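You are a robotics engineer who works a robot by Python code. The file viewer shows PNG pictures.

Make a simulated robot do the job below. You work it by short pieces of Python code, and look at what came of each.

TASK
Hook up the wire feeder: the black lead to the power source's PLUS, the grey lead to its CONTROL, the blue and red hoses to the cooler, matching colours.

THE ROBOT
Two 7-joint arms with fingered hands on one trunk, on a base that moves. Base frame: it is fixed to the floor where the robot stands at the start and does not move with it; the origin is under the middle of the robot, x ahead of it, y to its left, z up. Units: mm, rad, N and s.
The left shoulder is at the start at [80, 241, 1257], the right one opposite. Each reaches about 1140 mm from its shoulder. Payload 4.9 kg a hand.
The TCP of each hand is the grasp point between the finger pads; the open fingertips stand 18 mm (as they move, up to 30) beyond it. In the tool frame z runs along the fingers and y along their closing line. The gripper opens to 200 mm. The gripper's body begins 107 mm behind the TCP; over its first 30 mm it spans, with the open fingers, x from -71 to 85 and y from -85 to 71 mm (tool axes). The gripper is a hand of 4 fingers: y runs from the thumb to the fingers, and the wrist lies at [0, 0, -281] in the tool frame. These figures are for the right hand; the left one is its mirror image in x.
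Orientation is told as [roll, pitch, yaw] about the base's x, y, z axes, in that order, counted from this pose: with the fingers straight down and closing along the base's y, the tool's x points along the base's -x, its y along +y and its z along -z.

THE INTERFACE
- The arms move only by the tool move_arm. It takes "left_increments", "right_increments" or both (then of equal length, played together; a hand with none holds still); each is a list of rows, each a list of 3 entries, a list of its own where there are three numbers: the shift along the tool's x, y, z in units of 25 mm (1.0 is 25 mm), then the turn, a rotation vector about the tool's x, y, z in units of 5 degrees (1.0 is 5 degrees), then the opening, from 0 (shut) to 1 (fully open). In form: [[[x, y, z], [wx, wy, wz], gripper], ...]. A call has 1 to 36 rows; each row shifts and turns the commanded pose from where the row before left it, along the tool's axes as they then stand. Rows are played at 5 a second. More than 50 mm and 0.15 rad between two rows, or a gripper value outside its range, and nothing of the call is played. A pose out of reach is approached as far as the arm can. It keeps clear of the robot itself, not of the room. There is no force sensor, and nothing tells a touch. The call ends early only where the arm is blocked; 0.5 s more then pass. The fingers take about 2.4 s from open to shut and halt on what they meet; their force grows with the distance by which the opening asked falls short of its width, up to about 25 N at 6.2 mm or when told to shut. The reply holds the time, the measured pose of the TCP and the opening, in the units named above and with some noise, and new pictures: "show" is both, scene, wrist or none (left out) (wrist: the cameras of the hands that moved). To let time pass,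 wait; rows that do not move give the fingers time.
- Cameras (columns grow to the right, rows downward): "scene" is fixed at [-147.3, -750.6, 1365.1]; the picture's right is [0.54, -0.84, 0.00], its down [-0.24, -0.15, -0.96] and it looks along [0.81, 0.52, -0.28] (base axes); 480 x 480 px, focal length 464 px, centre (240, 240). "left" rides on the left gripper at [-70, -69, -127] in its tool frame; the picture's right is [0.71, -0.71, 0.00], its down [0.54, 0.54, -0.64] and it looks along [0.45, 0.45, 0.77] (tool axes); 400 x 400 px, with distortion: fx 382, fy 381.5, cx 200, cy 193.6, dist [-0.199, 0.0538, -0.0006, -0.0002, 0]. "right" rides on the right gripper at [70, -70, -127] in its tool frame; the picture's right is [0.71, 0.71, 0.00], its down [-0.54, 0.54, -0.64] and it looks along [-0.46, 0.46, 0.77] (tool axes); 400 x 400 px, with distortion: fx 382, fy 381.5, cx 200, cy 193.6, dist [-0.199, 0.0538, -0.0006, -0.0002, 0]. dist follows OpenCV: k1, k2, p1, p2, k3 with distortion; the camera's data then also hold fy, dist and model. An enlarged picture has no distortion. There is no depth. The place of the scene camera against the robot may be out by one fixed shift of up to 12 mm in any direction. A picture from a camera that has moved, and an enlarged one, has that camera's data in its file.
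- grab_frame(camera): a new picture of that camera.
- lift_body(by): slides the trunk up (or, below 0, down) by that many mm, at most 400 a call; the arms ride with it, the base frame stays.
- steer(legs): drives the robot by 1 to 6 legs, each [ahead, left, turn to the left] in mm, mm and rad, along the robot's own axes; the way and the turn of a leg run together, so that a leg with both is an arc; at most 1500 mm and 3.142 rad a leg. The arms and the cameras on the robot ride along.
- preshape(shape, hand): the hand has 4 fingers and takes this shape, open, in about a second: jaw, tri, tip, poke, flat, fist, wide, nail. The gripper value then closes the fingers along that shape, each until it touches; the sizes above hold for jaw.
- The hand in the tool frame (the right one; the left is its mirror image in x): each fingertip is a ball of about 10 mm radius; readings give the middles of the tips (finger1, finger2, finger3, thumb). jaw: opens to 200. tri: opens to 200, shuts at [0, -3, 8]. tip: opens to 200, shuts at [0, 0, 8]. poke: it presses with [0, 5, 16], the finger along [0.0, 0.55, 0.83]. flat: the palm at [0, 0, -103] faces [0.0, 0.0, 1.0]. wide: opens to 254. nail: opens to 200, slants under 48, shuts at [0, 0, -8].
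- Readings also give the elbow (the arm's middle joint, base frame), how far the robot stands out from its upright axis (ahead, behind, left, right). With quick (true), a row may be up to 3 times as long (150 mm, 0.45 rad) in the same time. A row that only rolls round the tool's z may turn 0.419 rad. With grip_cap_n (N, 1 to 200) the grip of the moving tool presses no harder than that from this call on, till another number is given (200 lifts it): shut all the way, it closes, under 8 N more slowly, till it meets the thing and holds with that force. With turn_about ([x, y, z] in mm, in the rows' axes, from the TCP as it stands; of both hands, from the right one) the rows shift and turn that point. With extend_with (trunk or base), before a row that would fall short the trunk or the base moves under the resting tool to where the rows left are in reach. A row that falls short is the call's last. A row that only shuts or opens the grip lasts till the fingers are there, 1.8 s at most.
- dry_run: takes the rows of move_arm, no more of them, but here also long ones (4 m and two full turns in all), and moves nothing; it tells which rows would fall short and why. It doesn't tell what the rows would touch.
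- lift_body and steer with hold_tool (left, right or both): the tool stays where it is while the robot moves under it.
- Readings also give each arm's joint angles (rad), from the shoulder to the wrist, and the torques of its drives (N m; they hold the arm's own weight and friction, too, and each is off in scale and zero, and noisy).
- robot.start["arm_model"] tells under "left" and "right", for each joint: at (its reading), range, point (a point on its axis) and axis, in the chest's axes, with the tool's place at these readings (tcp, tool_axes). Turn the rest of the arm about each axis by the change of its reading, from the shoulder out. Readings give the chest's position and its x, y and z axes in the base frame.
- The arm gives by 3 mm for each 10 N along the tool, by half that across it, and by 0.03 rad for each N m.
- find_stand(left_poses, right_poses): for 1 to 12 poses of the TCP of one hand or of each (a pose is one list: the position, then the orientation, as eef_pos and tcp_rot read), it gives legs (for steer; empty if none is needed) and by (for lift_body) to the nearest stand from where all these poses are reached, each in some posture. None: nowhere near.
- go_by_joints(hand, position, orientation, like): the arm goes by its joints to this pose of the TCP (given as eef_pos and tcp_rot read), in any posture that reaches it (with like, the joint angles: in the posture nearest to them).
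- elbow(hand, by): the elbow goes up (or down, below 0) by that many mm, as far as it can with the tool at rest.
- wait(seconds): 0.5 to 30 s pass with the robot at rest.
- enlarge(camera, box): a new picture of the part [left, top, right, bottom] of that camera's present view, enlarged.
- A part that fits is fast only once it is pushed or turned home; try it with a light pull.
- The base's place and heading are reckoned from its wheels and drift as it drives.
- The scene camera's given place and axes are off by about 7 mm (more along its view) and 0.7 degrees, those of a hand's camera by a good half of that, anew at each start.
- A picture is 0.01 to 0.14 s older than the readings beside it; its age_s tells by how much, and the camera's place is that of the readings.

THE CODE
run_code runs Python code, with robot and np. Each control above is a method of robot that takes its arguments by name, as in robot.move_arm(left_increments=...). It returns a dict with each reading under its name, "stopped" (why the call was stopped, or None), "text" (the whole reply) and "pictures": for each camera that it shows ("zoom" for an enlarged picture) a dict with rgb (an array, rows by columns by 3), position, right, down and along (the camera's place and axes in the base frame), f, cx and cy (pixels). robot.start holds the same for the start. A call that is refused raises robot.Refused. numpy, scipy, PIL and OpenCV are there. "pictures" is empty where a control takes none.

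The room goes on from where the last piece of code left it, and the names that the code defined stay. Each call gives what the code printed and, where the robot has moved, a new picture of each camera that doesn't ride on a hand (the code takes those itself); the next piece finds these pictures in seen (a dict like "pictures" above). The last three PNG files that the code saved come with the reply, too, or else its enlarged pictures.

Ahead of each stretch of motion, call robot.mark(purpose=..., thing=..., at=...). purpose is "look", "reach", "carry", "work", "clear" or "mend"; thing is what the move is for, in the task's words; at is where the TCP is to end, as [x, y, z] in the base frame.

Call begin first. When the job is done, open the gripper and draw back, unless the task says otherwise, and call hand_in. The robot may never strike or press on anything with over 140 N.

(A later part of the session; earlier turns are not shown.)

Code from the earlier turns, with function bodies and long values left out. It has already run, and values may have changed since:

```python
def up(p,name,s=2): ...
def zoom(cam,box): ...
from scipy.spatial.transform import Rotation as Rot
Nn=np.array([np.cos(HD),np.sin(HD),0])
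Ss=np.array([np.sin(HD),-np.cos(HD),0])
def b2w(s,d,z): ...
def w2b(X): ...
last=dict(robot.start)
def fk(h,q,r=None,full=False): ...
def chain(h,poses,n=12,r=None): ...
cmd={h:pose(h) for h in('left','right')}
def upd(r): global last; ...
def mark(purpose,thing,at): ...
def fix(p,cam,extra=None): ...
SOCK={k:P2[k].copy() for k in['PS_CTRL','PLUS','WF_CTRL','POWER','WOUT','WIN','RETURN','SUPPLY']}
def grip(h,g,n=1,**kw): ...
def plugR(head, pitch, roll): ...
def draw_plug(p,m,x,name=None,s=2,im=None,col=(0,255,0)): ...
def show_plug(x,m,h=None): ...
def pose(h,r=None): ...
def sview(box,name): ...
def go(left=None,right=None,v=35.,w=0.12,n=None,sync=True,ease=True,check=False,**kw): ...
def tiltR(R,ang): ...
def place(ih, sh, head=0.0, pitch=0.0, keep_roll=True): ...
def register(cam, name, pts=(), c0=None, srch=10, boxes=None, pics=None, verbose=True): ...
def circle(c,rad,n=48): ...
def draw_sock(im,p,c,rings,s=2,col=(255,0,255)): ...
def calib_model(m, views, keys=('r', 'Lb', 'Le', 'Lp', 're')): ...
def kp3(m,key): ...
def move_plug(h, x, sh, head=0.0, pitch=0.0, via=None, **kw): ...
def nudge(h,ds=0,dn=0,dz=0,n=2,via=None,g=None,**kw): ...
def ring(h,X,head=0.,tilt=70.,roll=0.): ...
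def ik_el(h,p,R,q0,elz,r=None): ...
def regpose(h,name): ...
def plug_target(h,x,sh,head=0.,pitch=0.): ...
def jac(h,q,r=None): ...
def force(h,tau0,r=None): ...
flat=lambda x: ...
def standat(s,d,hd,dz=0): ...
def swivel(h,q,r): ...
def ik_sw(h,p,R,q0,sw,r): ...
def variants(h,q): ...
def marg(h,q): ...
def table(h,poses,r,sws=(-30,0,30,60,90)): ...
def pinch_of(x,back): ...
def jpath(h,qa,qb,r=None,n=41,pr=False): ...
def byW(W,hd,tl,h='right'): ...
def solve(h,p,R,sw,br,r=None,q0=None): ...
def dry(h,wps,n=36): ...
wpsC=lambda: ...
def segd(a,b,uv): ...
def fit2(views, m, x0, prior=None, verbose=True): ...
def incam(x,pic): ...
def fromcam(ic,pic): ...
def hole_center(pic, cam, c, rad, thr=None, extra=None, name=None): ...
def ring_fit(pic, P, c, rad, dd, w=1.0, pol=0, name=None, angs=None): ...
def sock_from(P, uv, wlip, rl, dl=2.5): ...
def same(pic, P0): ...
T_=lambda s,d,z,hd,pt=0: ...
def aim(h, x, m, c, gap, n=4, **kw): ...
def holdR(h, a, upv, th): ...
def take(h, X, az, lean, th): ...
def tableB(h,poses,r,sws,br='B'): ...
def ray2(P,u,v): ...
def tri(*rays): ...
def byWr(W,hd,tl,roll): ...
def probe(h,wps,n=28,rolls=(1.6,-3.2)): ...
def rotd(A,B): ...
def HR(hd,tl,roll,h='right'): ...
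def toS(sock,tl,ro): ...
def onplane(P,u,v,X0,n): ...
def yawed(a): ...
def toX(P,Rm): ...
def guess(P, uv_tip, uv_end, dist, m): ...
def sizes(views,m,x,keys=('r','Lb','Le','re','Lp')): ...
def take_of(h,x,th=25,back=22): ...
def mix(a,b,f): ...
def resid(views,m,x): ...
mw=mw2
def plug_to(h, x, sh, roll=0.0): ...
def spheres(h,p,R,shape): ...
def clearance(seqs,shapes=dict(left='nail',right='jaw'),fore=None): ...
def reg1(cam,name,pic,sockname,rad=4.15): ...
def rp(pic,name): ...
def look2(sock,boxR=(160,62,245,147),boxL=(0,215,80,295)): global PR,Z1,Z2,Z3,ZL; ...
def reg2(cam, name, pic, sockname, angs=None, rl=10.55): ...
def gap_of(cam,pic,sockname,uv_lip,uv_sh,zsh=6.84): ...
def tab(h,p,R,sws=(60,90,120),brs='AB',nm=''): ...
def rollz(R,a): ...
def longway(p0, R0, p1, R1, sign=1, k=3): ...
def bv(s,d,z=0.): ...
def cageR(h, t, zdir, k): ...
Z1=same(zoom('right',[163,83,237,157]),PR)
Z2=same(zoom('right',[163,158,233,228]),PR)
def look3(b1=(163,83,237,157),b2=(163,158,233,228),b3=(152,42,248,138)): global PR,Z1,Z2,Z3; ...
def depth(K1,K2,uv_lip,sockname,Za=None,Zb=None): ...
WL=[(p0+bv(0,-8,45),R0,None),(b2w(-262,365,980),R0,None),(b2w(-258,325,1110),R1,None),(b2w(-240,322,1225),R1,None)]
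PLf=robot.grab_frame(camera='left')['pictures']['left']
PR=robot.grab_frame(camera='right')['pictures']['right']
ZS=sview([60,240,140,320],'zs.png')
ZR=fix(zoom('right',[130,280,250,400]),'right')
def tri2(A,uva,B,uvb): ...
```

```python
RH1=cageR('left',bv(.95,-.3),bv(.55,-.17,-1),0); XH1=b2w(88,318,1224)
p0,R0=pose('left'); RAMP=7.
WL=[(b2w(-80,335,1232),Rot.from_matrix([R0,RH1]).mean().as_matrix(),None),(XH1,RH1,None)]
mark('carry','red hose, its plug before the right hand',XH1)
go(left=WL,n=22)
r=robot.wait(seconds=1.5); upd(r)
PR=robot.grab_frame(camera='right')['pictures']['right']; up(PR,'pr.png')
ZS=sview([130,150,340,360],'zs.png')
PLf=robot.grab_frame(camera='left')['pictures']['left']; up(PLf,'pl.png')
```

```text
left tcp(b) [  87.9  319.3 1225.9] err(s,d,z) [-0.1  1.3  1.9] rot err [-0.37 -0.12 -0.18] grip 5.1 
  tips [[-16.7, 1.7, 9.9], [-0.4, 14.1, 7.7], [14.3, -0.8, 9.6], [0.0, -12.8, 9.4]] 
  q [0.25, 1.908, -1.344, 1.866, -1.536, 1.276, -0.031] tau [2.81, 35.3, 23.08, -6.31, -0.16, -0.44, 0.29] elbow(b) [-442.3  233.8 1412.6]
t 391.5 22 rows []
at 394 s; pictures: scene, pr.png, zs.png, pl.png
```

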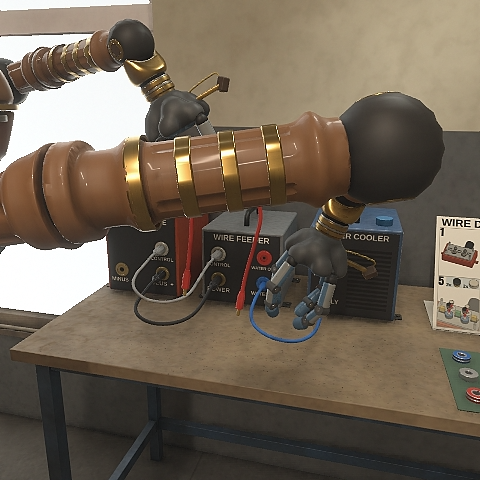

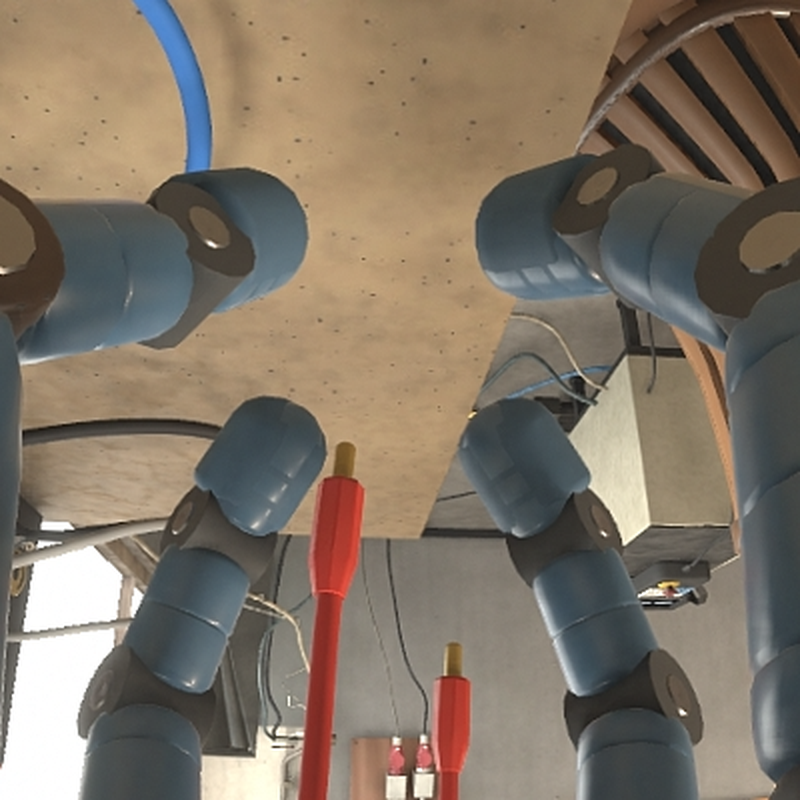

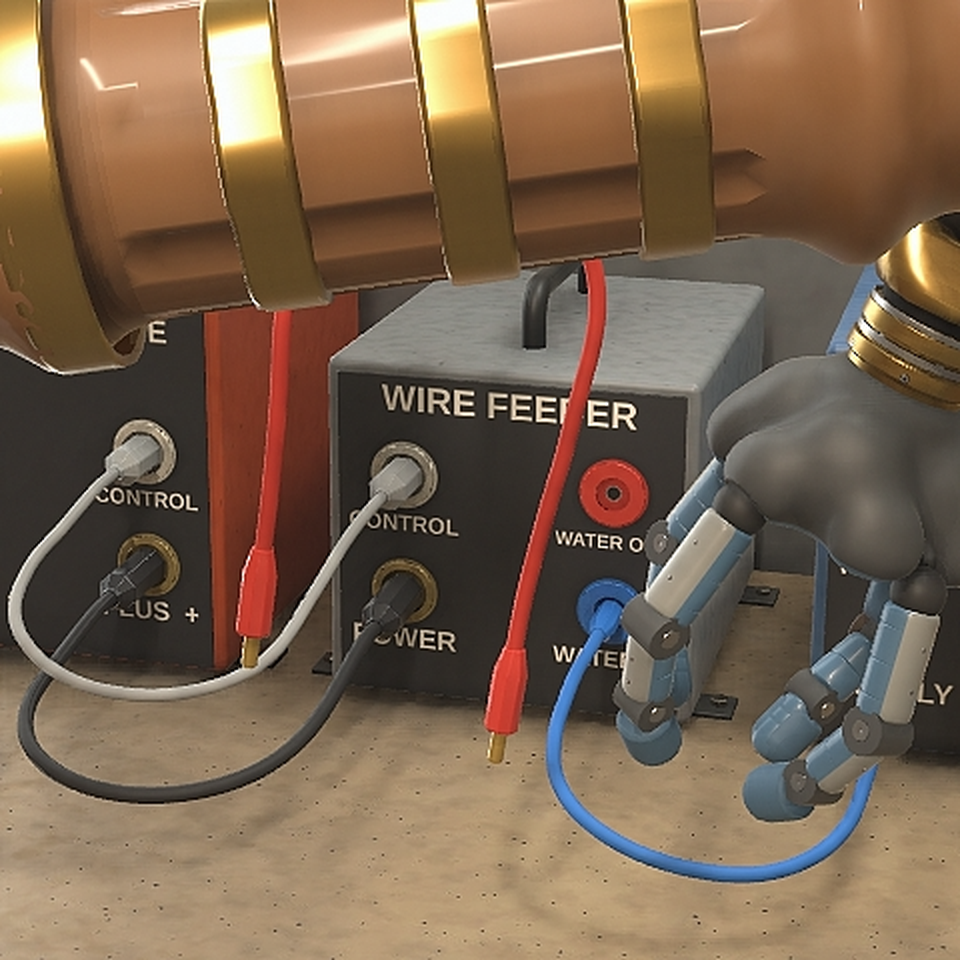

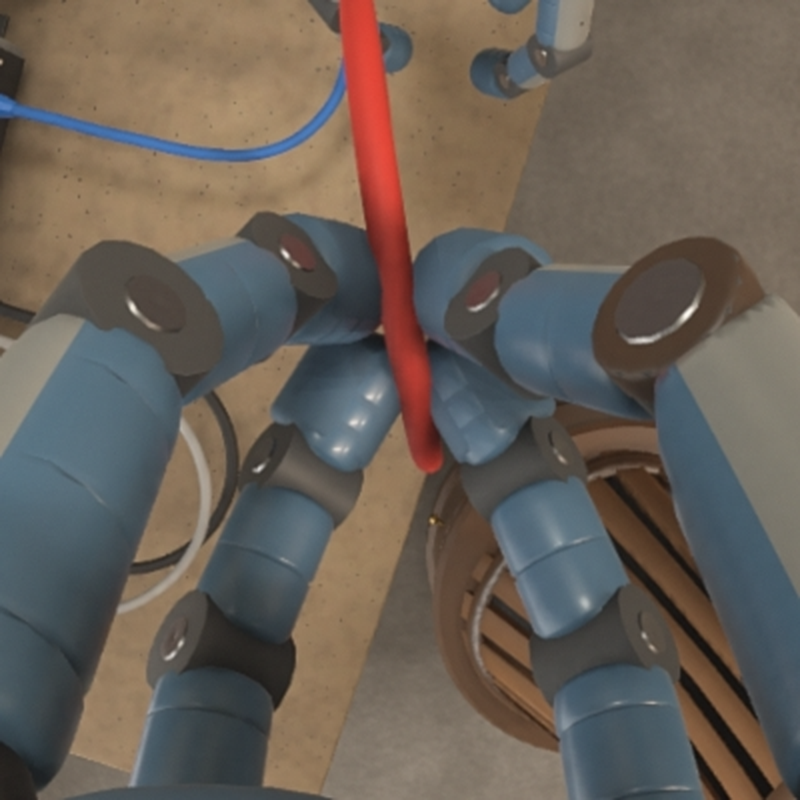

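```python
ZR=fix(zoom('right',[122,212,218,308]),'right'); up(ZR,'zr.png')
ZS=sview([200,255,280,335],'zs.png')
ZR2=fix(zoom('right',[122,212,218,308]),'right'); up(ZR2,'zr2.png')
```

```text
at 398 s; pictures: zr.png, zs.png, zr2.png
```

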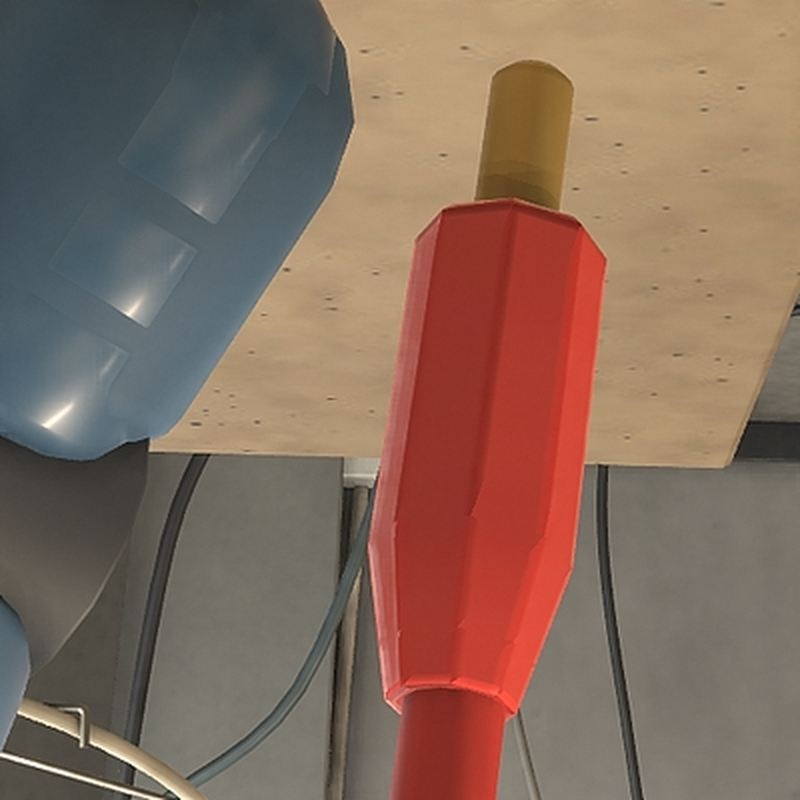

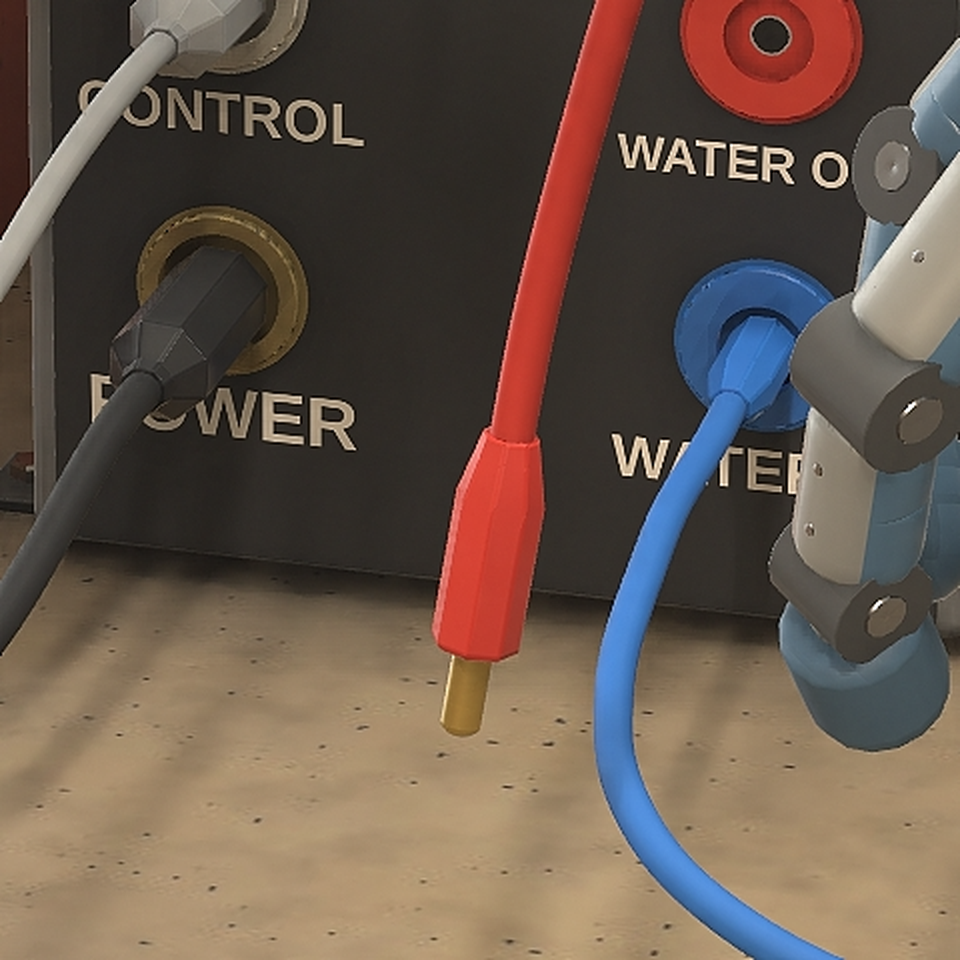

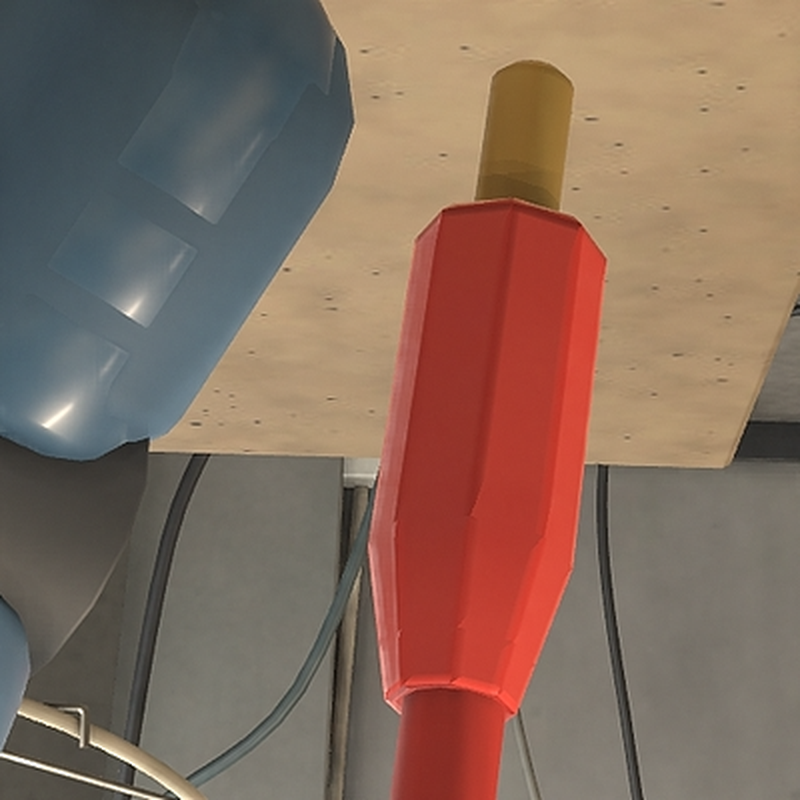

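```python
register('right','rr1')
AR=rp(zoom('right',[122,212,218,308]),'rr1')
KR=dict(s0=(513,202),s7=(441,212),s6=(416,241),s1=(581,224),s2=(606,260),b0=(473,516),b7=(396,517),b6=(369,543),b1=(542,541),b2=(573,571),e0=(453,679),e7=(401,680),e6=(385,697),e1=(501,693),e2=(517,713),t=(532,60),pL=(483,140),pR=(566,145))
KS=dict(tc=(459,730),ec=(512,438),pL=(445,695),pR=(485,700))
x0=guess(AR,(532,70),(450,700),250,mw)
xr1=fitG([(AR,KR)],mw,x0); show_plug(xr1,mw)
xr=fitG([(AR,KR),(ZS,KS)],mw,xr1); show_plug(xr,mw,'right')
draw_plug(AR,mw,xr1,'zr.png'); im=draw_plug(ZS,mw,xr1,col=(0,255,255)); draw_plug(ZS,mw,xr,'zs.png',im=im)
```

```text
rr1 496 matches; corr [ 0.4 -0.5  0.3] [-0.02 -0.06  0.06] sd [0.23, 0.28, 0.29] rms 0.07
rms 2.4 sd [0.3 0.8 0.3] [0.6 0.5 0.2] res [0, 0, 3, -3, -1, -2, 0, 0, 0, 0, -1, 0, 2, 3, -1, 4, 3, -4, -1, -2, -1, 1, 2, 2, -1, 0, -2, -1, 1, -1, -9, 3, 0, -1]
shoulder(b) [137.  297.5 952.1] tip(b) [134.5 299.2 935.6] head/pitch/roll [ 123.9  -79.7 -170.6]
rms 2.53 sd [0.1 0.3 0.1] [0.7 0.3 0.2] res [1, -2, 3, -5, -1, -3, 1, -2, 1, -1, -1, -1, 1, 3, -2, 4, 3, -4, 0, -1, -1, 1, 2, 3, -2, 1, -1, 0, 1, 0, -9, 1, 0, -1, -2, 1, 3, -3, -2, -1]
shoulder(b) [138.9 297.5 952.7] tip(b) [136.3 299.1 936.2] head/pitch/roll [ 122.7  -79.4 -171.6]
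  angle to tool z 14.5 tips in plug axes (nose,right,up): [array([-12.6,  76.3, 105.9]), array([-25.9,  60.6,  58. ]), array([-30.2,  11.4,  74.5]), array([-17.5,  26.5, 122.9])]
at 398 s; pictures: zr.png, zs.png
```

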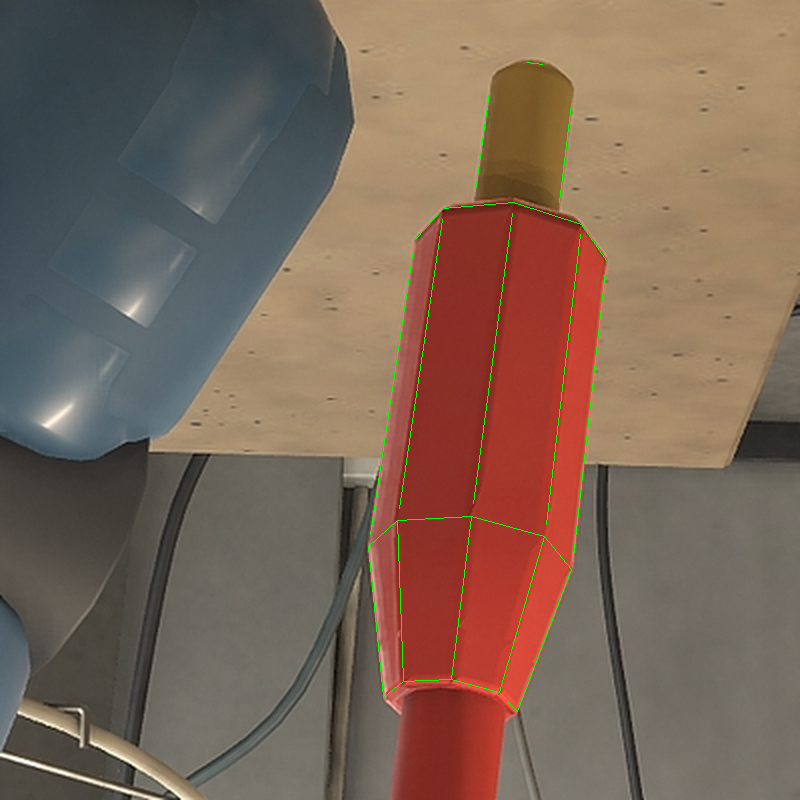

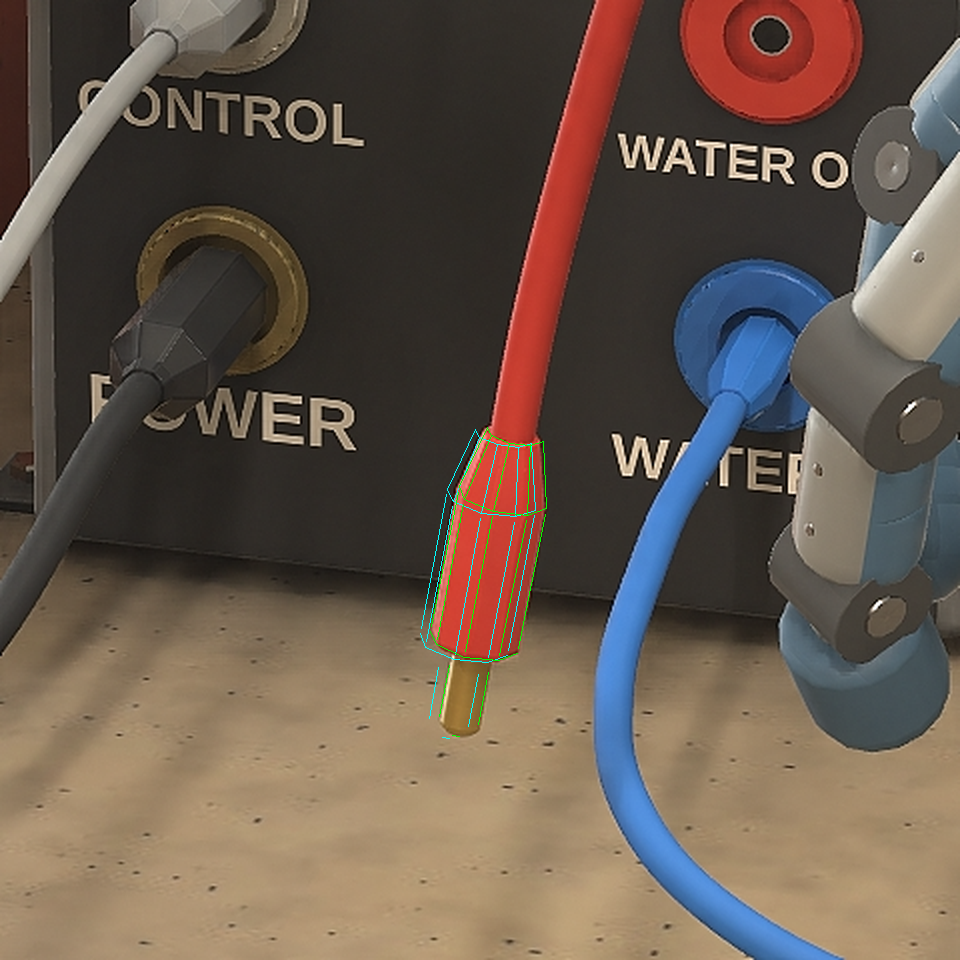

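```python
xr=mix(xr,xr1,0.3); Mr=plugR(*xr[3:6]); a=Mr[:,0]
for k in (0,1):
    u=Rot.from_rotvec(a*k*np.pi/4).as_matrix()@Mr[:,2]; u2=Rot.from_rotvec(-a*k*np.pi/4).as_matrix()@Mr[:,2]
    print(k,np.degrees(np.arctan2(-u@Ss,u@Nn)),np.degrees(np.arctan2(-u2@Ss,u2@Nn)))
az=np.radians(-100); w=np.cos(az)*Nn-np.sin(az)*Ss
Rk=holdR('right',a,w,28); pk=xr[:3]-a*23-Rk[:,2]*8; upv=w-(w@a)*a; upv/=np.linalg.norm(upv)
regpose('right','rr1'); RAMP=3.
WR=[(pk+upv*45,Rk,None),(pk,Rk,None)]
sq=go(right=WR,n=9,check=True)
pl,Rl=pose('left'); print(clearance(dict(left=[(pl,Rl)]*9,right=sq['right']),dict(left='jaw',right='jaw')))
pI,RI=ring('right',SOCK['RETURN']-Nn*65,0,63); print(dry('right',[(pk,Rk),(pI,RI),(pI+Nn*52,RI)])['text'][:300])
```

```text
0 -65.8106589003356 -65.8106589003356
1 -111.12427662015529 -20.202811364970625
9 rows
every row is in reach
right fingertips at the last pose, as now bent (base frame): [[592.0, -295.0, 964.0], [590.0, -252.0, 994.0], [641.0, -245.0, 987.0], [643.0, -288.0, 957.0]]
[140, 141, 138, 134, 128, 121, 105, 92, 85]
every row is in reach
right fingertips at the last pose, as now bent (base frame): [[954.0, -355.0, 993.0], [931.0, -362.0, 946.0], [915.0, -312.0, 947.0], [938.0, -305.0, 993.0]]
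at 398 s; pictures: scene
```

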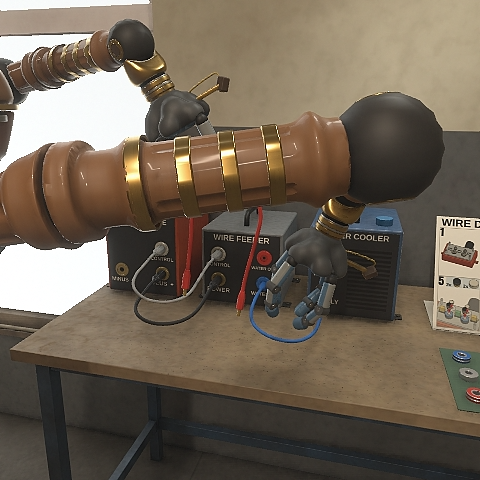

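```python
regpose('right','rr1')
mark('reach','red hose plug',pk)
go(right=WR,n=11)
PR=robot.grab_frame(camera='right')['pictures']['right']; up(PR,'pr.png')
ZS=sview([190,190,330,330],'zs.png'); show_plug(xr,mw,'right')
```

```text
right tcp(b) [147.7 297.9 980.7] err(s,d,z) [ 1.1  2.7 -0.9] rot err [0.04 0.34 0.33] grip 54.6 
  tips [[37.3, -0.1, 8.4], [0.1, 36.4, 7.5], [-36.9, -0.3, 7.6], [-0.2, -37.4, 7.9]] 
  q [1.121, 1.712, -1.799, 1.747, 2.327, -1.206, -2.063] tau [1.61, 38.94, 11.71, -0.62, 1.91, -0.32, -0.33] elbow(b) [ 384.2  696.3 1307.5]
t 400.2 11 rows []
shoulder(b) [138.4 297.5 952.5] tip(b) [135.8 299.2 936. ] head/pitch/roll [ 123.1  -79.5 -171.3]
  angle to tool z 28.1 tips in plug axes (nose,right,up): [array([-9.4, 38.1,  3.7]), array([-34.7,  11.7, -33.5]), array([-34.4, -31.3,  -4.1]), array([-9.6, -5.4, 33.8])]
at 401 s; pictures: scene, pr.png, zs.png
```

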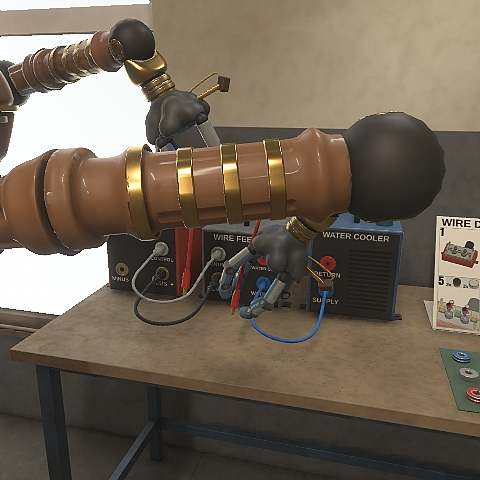

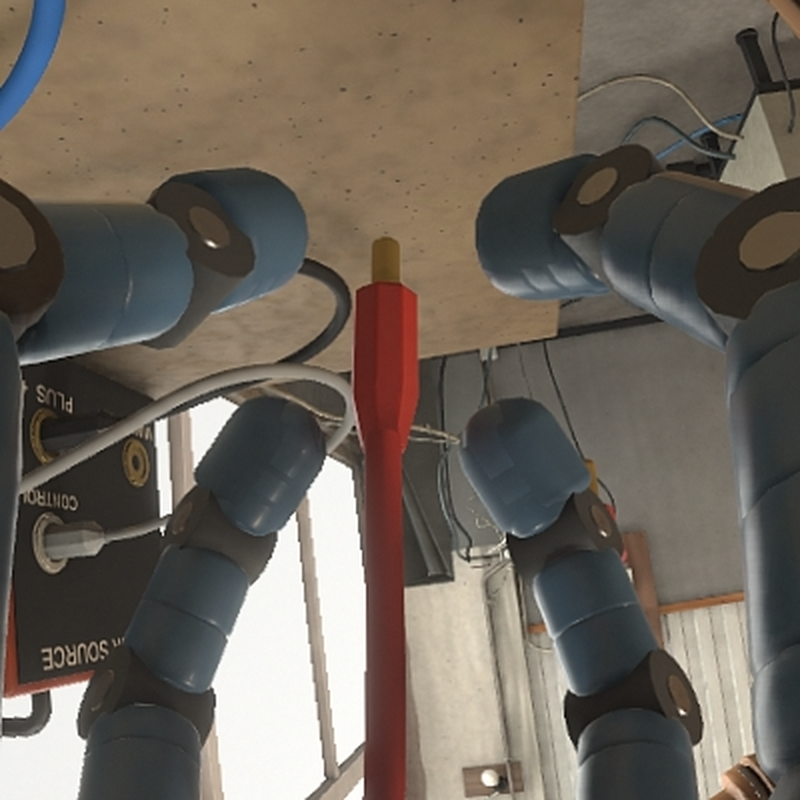

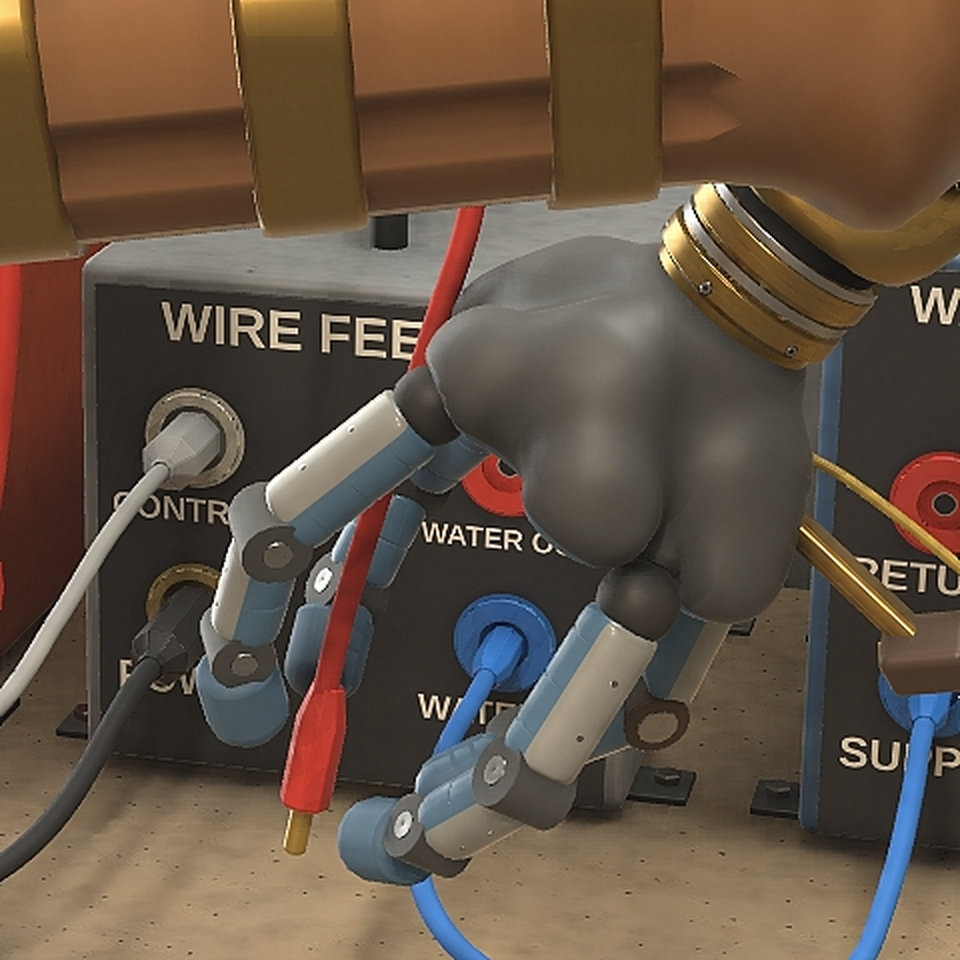

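```python
AR=fix(zoom('right',[135,112,255,232]),'right'); up(AR,'zr.png')
```

```text
at 402 s; pictures: zr.png
```

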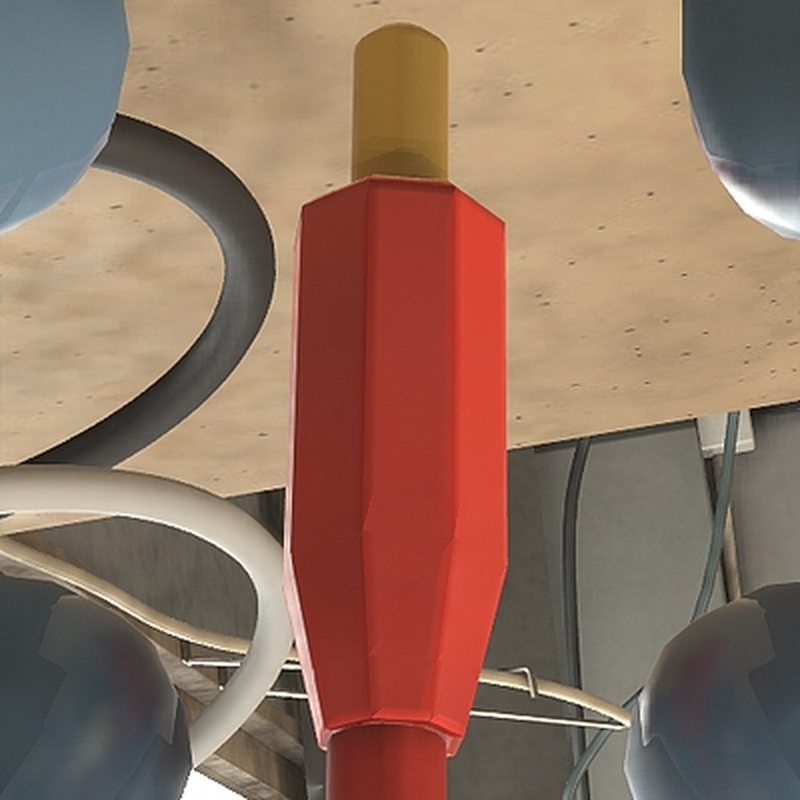

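```python
KR=dict(s7=(369,179),s0=(453,183),s6=(302,207),s1=(505,222),b7=(364,531),b0=(455,537),b6=(291,552),b1=(507,568),e7=(376,720),e0=(432,723),e6=(327,731),e1=(463,741),t=(401,22),pL=(353,110),pR=(448,110))
x2=fitG([(AR,KR)],mw,guess(AR,(401,30),(390,740),175,mw)); show_plug(x2,mw,'right')
p,R=pose('right'); M2=plugR(*x2[3:6]); print('ring centre in plug axes',M2.T@(p+R[:,2]*8-x2[:3]), 'palm',M2.T@(p-R[:,2]*125-x2[:3]))
```

```text
rms 2.09 sd [0.2 0.7 0.3] [0.7 0.6 0.2] res [0, -1, 2, 2, -1, -2, 0, -1, -1, 3, 0, 3, 0, 4, 2, 1, -3, -2, 0, -2, -1, -1, 5, -3, 3, 1, 1, 1]
shoulder(b) [127.3 296.6 954.1] tip(b) [124.3 298.2 937.6] head/pitch/roll [ 118.2  -78.1 -133.5]
  angle to tool z 26.4 tips in plug axes (nose,right,up): [array([-10.4,  23. ,  39. ]), array([-34.4,  28.8,  -6.9]), array([-34.2, -22.8, -14.4]), array([-10.8, -29.4,  31.8])]
ring centre in plug axes [-22.5  -0.3  12.2] palm [-141.6   -8.9   70.7]
at 402 s; pictures: none, as the robot has not moved
```

```python
def swing_on(h,x,back=23.,pivot=125.):
    p,R=pose(h); M=plugR(*x[3:6]); Pv=p-R[:,2]*pivot; X=x[:3]-M[:,0]*back
    z=(X-Pv)/np.linalg.norm(X-Pv); ax=np.cross(R[:,2],z); D=Rot.from_rotvec(ax/np.linalg.norm(ax)*np.arcsin(np.linalg.norm(ax))).as_matrix()
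    R1=D@R; p1=X-R1[:,2]*8; pc,Rc=cmd[h]; return pc+(p1-p),D@Rc
p1,R1=swing_on('right',x2,23.5)
go(right=[(p1,R1,None)],n=3,sync=False,ease=False)
PR0=robot.grab_frame(camera='right')['pictures']['right']; up(PR0,'pr0.png'); show_plug(x2,mw,'right')
```

```text
right tcp(b) [135.8 292.5 984. ] err(s,d,z) [ 0.1  0.8 -0. ] rot err [0.18 0.17 0.21] grip 54.6 
  tips [[37.3, -0.1, 8.4], [0.1, 36.4, 7.5], [-36.9, -0.3, 7.6], [-0.2, -37.4, 7.9]] 
  q [1.136, 1.662, -1.775, 1.742, 2.354, -1.199, -2.079] tau [1.29, 39.54, 12.18, 0.29, 1.99, -0.2, -0.26] elbow(b) [ 388.1  705.1 1282.8]
t 403.6 3 rows []
shoulder(b) [127.3 296.6 954.1] tip(b) [124.3 298.2 937.6] head/pitch/roll [ 118.2  -78.1 -133.5]
  angle to tool z 31.2 tips in plug axes (nose,right,up): [array([-9.4, 21.3, 24.8]), array([-37.2,  26.8, -19. ]), array([-37.7, -24.8, -26. ]), array([-10.4, -31.2,  18. ])]
at 404 s; pictures: scene, pr0.png
```

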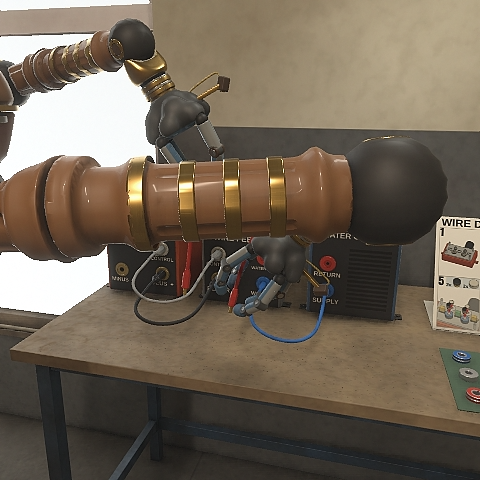

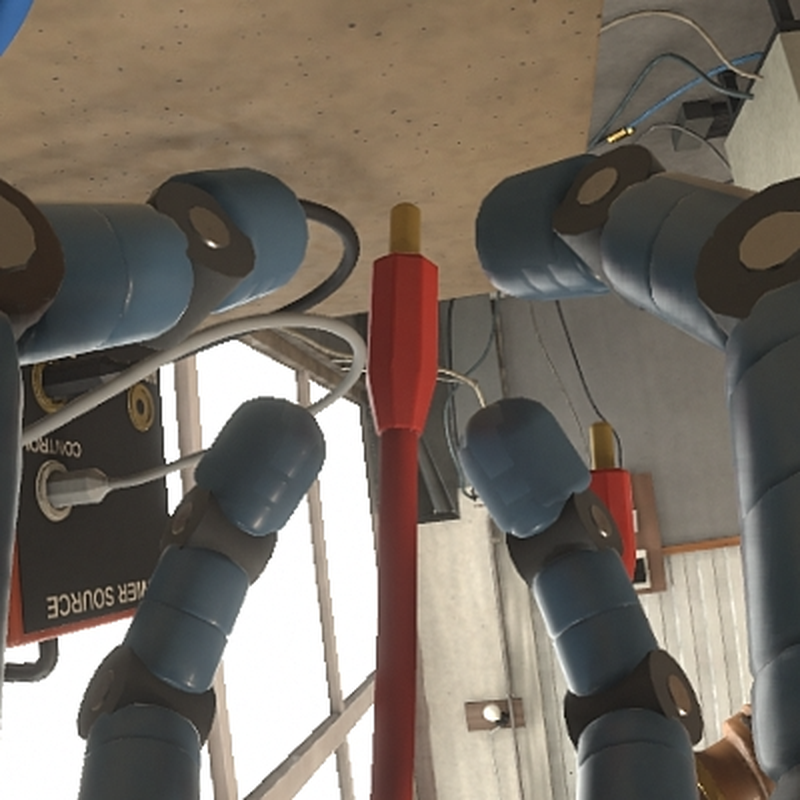

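```python
grip('right',0.0,n=1,grip_cap_n=10)
look3(); up(PR,'pr.png')
```

```text
right tcp(b) [135.6 293.5 984.3] err(s,d,z) [-0.1  1.8  0.4] rot err [0.22 0.17 0.2 ] grip 10.8 
  tips [[13.7, -0.3, 7.9], [0.5, 16.5, 9.1], [-16.7, -0.3, 8.6], [0.6, -14.7, 8.1]] 
  q [1.138, 1.66, -1.775, 1.744, 2.354, -1.199, -2.079] tau [1.1, 39.3, 11.93, 0.03, 2.14, -0.28, -0.36] elbow(b) [ 390.   704.2 1286.4]
t 405.7 None []
at 406 s; pictures: scene, z1.png, z2.png, pr.png
```

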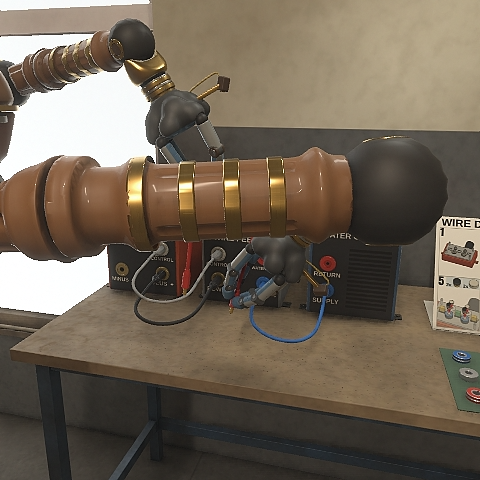

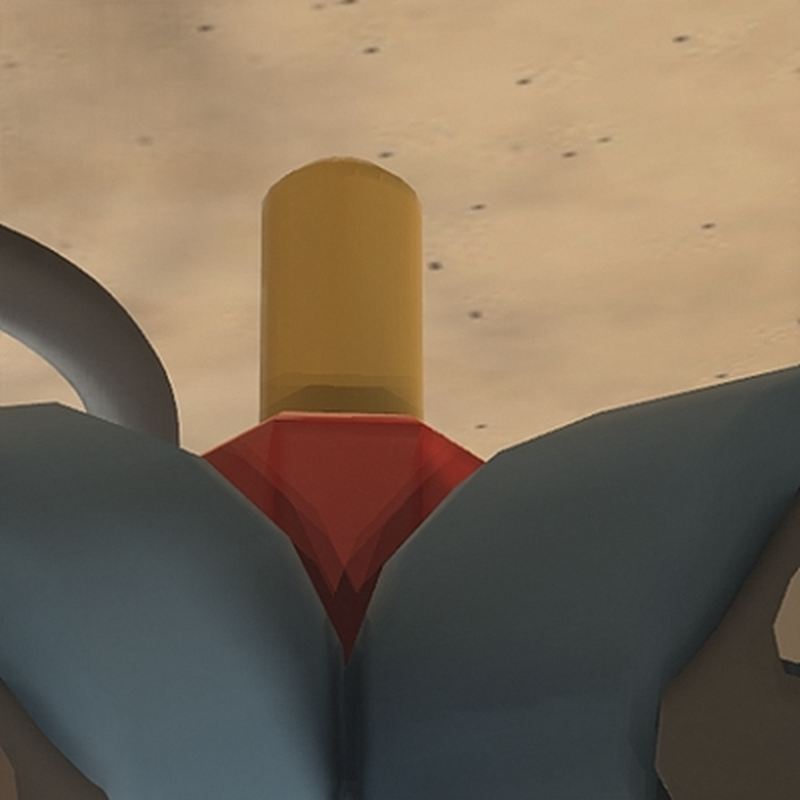

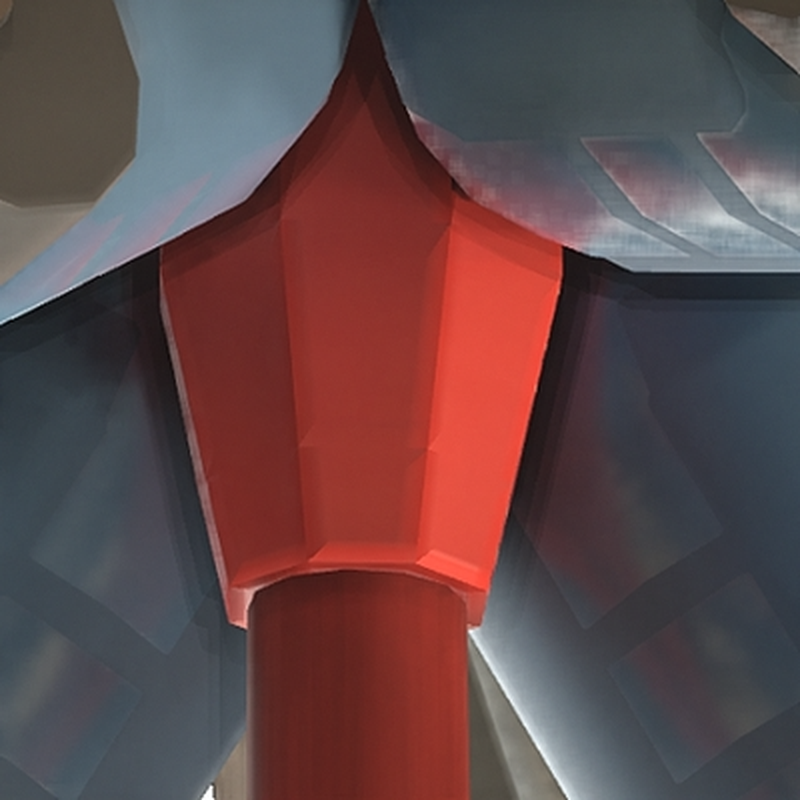

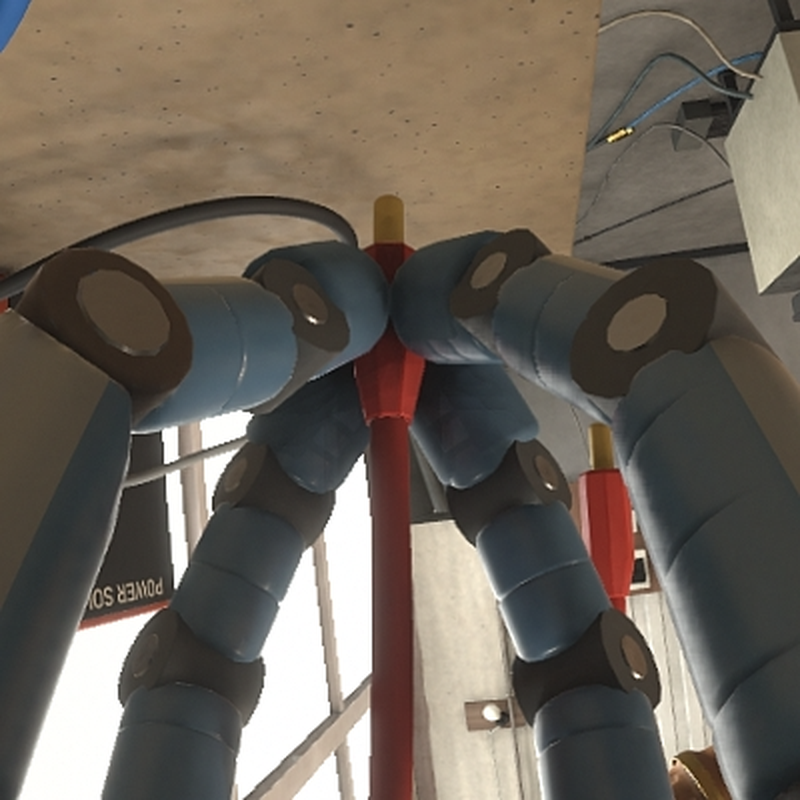

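```python
A1,A2=fix(Z1,'right'),fix(Z2,'right')
K1=dict(t=(341,156),pL=(261,300),pR=(423,300),s7=(274,417),s0=(420,421))
K2=dict(b7=(281,220),b0=(451,224),b6=(165,275),b1=(561,287),e7=(309,565),e0=(420,566),e6=(232,593),e1=(489,593),e5=(229,623),e2=(481,625))
xh=fitG([(A1,K1),(A2,K2)],mw,x2); show_plug(xh,mw,'right')
c=SOCK['RETURN']
for roll in (70,85):
    pI,RI=plug_to('right',xh,c-Nn*42,roll); p0,R0=pose('right'); pl,Rl=pose('left')
    RL1=cageR('left',bv(1,.1),bv(.35,-.1,-1),0); XL1=b2w(150,240,1105)
    WR=[(b2w(235,200,990),Rot.from_matrix([R0,RI]).mean([.4,.6]).as_matrix(),None),(pI,RI,None)]
    WL=[((pl+XL1)/2,Rot.from_matrix([Rl,RL1]).mean().as_matrix(),None),(XL1,RL1,None)]
    sq=go(left=WL,right=WR,n=18,check=True); print(clearance(sq,dict(left='jaw',right='jaw')))
    print(dry('right',[(a,b) for a,b,_ in WR]+[(pI+Nn*52,RI)])['text'][:200]); chain('right',[('mid',*WR[0][:2]),('ins',pI,RI),('home',pI+Nn*42,RI)]); print('wrist',w2b(pI-RI[:,2]*281))
```

```text
rms 2.87 sd [0.1 0.3 0.1] [0.3 0.4 0.1] res [2, -2, 1, 2, 0, 1, 1, 1, 1, 8, 1, 7, -4, 0, 0, -6, 0, -1, -1, -1, -2, -4, 2, -1, 0, 1, 3, 2]
shoulder(b) [123.3 293.1 955.5] tip(b) [119.5 294.3 939.2] head/pitch/roll [ 106.9  -76.2 -149.4]
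  angle to tool z 28.3 tips in plug axes (nose,right,up): [array([-18.4,  11.4,  11.2]), array([-27.5,  14.7,  -7.9]), array([-27.8,  -9.3,  -9. ]), array([-17.6,  -8.1,  11. ])]
18 rows
right hand would fall short: row 14, 15, 16, 17, 18 (row 14: joint 7 at its end (1 is at the shoulder); short by 22.0 mm and 0.087 rad; another posture of the arm reaches the last pose; with extend_with the robot looks for a place from which the rows are in reach)
left fingertips at the last pose, as now bent (base frame): [[690.0, -269.0, 1101.0], [683.0, -251.0, 1095.0], [663.0, -256.0, 1092.0], [668.0, -273.0, 1098.0]]
right fingertips at the last pose, as now bent (base frame): [[895.0, -362.0, 965.0], [882.0, -349.0, 955.0], [878.0, -340.0, 977.0], [893.0, -355.0, 983.0]]
[84, 78, 72, 68, 66, 65, 66, 68, 70, 73, 77, 82, 88, 97, 108, 121, 131, 137]
right hand would fall short: row 26, 27, 28, 29, 30, 31, 32, 33, 34, 35, 36 (row 26: joint 7 at its end (1 is at the shoulder); short by 11.0 mm and 0.052 rad; another posture of the arm reaches the l
mid [ 1.37  1.4  -1.66  1.86  1.88 -0.68 -2.8 ] err 0.0 0.0 elbow [ 392.8  806.9 1172.9]
ins [ 0.96  1.7  -2.33  1.39  1.03  0.68 -2.07] err 0.1 71.2 elbow [ 369.9  639.9 1282. ]
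home [ 0.87  1.68 -2.34  1.26  1.02  0.7  -2.  ] err 0.0 0.0 elbow [ 354.5  602.8 1271.4]
wrist [ 428.2  319.3 1025.4]
18 rows
right hand would fall short: row 14, 15, 16, 17, 18 (row 14: joint 7 at its end (1 is at the shoulder); short by 17.0 mm and 0.07 rad; another posture of the arm reaches the last pose; with extend_with the robot looks for a place from which the rows are in reach)
left fingertips at the last pose, as now bent (base frame): [[690.0, -269.0, 1101.0], [683.0, -251.0, 1095.0], [663.0, -256.0, 1092.0], [668.0, -273.0, 1098.0]]
right fingertips at the last pose, as now bent (base frame): [[894.0, -360.0, 961.0], [880.0, -345.0, 956.0], [879.0, -342.0, 979.0], [894.0, -357.0, 981.0]]
[84, 80, 76, 73, 73, 74, 76, 78, 82, 85, 86, 88, 94, 103, 115, 130, 141, 146]
right hand would fall short: row 26, 27, 28, 29, 30, 31, 32, 33, 34, 35, 36 (row 26: joint 7 at its end (1 is at the shoulder); short by 10.0 mm and 0.035 rad; another posture of the arm reaches the l
mid [ 1.39  1.31 -1.63  1.82  1.97 -0.7  -2.8 ] err 0.0 0.0 elbow [ 384.4  815.9 1136.6]
ins [ 1.26  1.09 -1.58  1.68  1.57 -0.29 -2.95] err 93.0 93.0 elbow [ 346.1  757.2 1044.2]
home [ 1.16  1.09 -1.54  1.59  1.57 -0.28 -2.95] err 95.4 95.4 elbow [ 341.7  719.1 1047.1]
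wrist [438.  319.3 990.4]
at 407 s; pictures: scene
```

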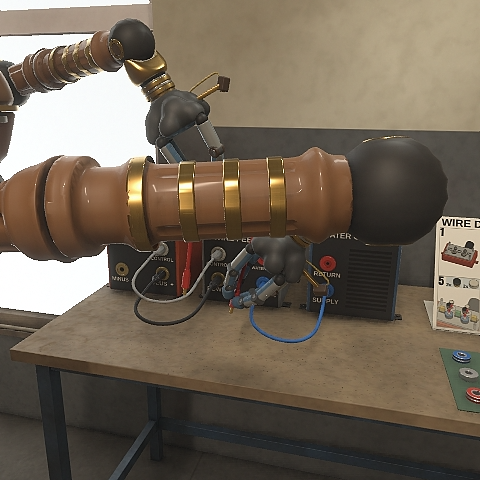

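```python
np.set_printoptions(precision=2,suppress=True)
q0=np.array(last['right_joint angles']); p0,R0=pose('right'); print('swivel',swivel('right',q0,last))
for roll in (20,35,50,70,85):
    pI,RI=plug_to('right',xh,c-Nn*42,roll)
    W=[(b2w(235,200,990),Rot.from_matrix([R0,RI]).mean([.4,.6]).as_matrix()),(pI,RI),(pI+Nn*52,RI)]
    print(roll,'straight:',dry('right',W)['text'].split('\n')[0][:150])
    for sw in (85,105):
        for br in 'AB':
            q,e=solve('right',pI,RI,sw,br)
            if abs(q[4])>2.8 or abs(q[6]-q0[6])>2: continue
            Wj=[fk('right',q0+(q-q0)*t,last)[:2] for t in np.linspace(0,1,7)[1:-1]]
            Wj=[(p0+(pI-p0)*t,R_) for t,(_,R_) in zip(np.linspace(0,1,7)[1:-1],Wj)]
            print('   ',sw,br,q,dry('right',Wj+[(pI,RI),(pI+Nn*52,RI)])['text'].split('\n')[0][:120])
np.set_printoptions(precision=1,suppress=True)
```

```text
swivel 101.64386402640025
20 straight: every row is in reach
    85 A [ 1.19  1.35 -1.68  1.68 -1.92  0.39 -0.32] every row is in reach
    105 B [ 1.13  1.59 -1.92  1.68  1.   -0.14 -3.  ] every row is in reach
35 straight: right hand would fall short: row 28, 29, 30, 31, 32, 33 (row 28: joint 7 at its end (1 is at the shoulder); short by 4.0 mm and 0.017 rad; another pos
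    85 A [-1.95 -1.33  1.46  1.59 -1.38  0.35 -0.64] every row is in reach
    105 A [ 1.14  1.56 -1.93  1.59 -0.51  0.13 -1.29] every row is in reach
50 straight: right hand would fall short: row 26, 27, 28, 29, 30, 31, 32, 33, 34, 35, 36 (row 26: joint 7 at its end (1 is at the shoulder); short by 7.0 mm and 0.
    85 A [ 1.19  1.31 -1.69  1.5  -0.85  0.38 -0.96] every row is in reach
    105 A [ 1.13  1.53 -1.95  1.5   0.08  0.28 -1.67] every row is in reach
70 straight: right hand would fall short: row 26, 27, 28, 29, 30, 31, 32, 33, 34, 35, 36 (row 26: joint 7 at its end (1 is at the shoulder); short by 11.0 mm and 0
    85 A [-1.97 -1.26  1.43  1.39 -0.34  0.49 -1.17] every row is in reach
    105 A [ 1.11  1.47 -1.97  1.39  0.35  0.5  -1.66] every row is in reach
85 straight: right hand would fall short: row 26, 27, 28, 29, 30, 31, 32, 33, 34, 35, 36 (row 26: joint 7 at its end (1 is at the shoulder); short by 10.0 mm and 0
    85 A [-1.99 -1.23  1.42  1.31 -0.09  0.59 -1.2 ] every row is in reach
    105 A [-2.05 -1.42  1.15  1.31  0.49  0.64 -1.58] every row is in reach
at 407 s; pictures: scene
```

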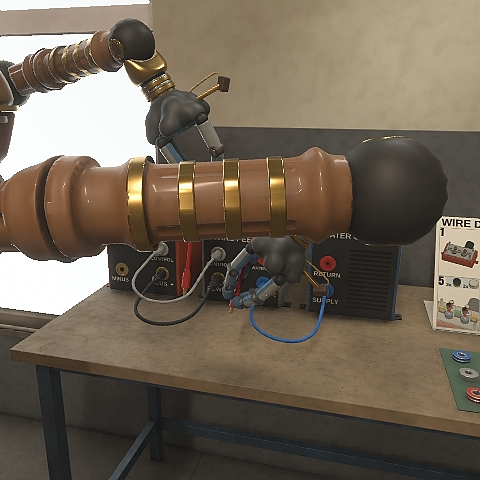

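```python
np.set_printoptions(precision=2,suppress=True)
pI,RI=plug_to('right',xh,c-Nn*42,78)
q,e=solve('right',pI,RI,100,'A',q0=np.array([1.11,1.47,-1.97,1.39,0.35,0.5,-1.66])); print(q,e)
ts=np.linspace(0,1,7)[1:-1]; nose_t=R0.T@plugR(*xh[3:6])[:,0]
WR=[]
for t in ts:
    R_=fk('right',q0+(q-q0)*t,last)[1]; P_=p0+(pI-p0)*t+bv(18,22,6)*np.sin(np.pi*t); WR.append((P_,R_,None)); n_=R_@nose_t
    print(round(t,2),np.round(w2b(P_)),'nose(s,n,z)',np.array([n_@Ss,n_@Nn,n_[2]]),'wrist',np.round(w2b(P_-R_[:,2]*281)))
WR.append((pI,RI,None))
sq=go(left=WL,right=WR,n=22,check=True); print(clearance(sq,dict(left='jaw',right='jaw')))
print([int(np.linalg.norm(a[0]-(b[0]-b[1]@nose_t*10))) for a,b in zip(sq['left'],sq['right'])])
np.set_printoptions(precision=1,suppress=True)
```

```text
[ 1.12  1.4  -1.92  1.34  0.28  0.55 -1.52] 5.091823103119416e-13
0.17 [173. 268. 985.] nose(s,n,z) [ 0.04  0.21 -0.98] wrist [ 287.  367. 1222.]
0.33 [208. 239. 985.] nose(s,n,z) [ 0.29  0.46 -0.84] wrist [ 255.  416. 1198.]
0.5 [239. 205. 984.] nose(s,n,z) [ 0.43  0.67 -0.6 ] wrist [ 247.  438. 1140.]
0.67 [265. 165. 980.] nose(s,n,z) [ 0.43  0.84 -0.32] wrist [ 277.  430. 1072.]
0.83 [287. 120. 976.] nose(s,n,z) [ 0.28  0.96 -0.1 ] wrist [ 345.  391. 1021.]
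22 rows
every row is in reach
left fingertips at the last pose, as now bent (base frame): [[690.0, -269.0, 1100.0], [683.0, -251.0, 1094.0], [663.0, -256.0, 1092.0], [667.0, -273.0, 1098.0]]
right fingertips at the last pose, as now bent (base frame): [[895.0, -361.0, 963.0], [881.0, -347.0, 956.0], [879.0, -341.0, 978.0], [893.0, -356.0, 982.0]]
[84, 77, 69, 62, 55, 51, 49, 47, 46, 48, 51, 54, 61, 68, 75, 85, 95, 106, 118, 130, 139, 143]
[237, 234, 229, 225, 222, 219, 216, 214, 213, 213, 213, 214, 216, 219, 223, 227, 233, 239, 245, 252, 257, 259]
at 407 s; pictures: scene
```

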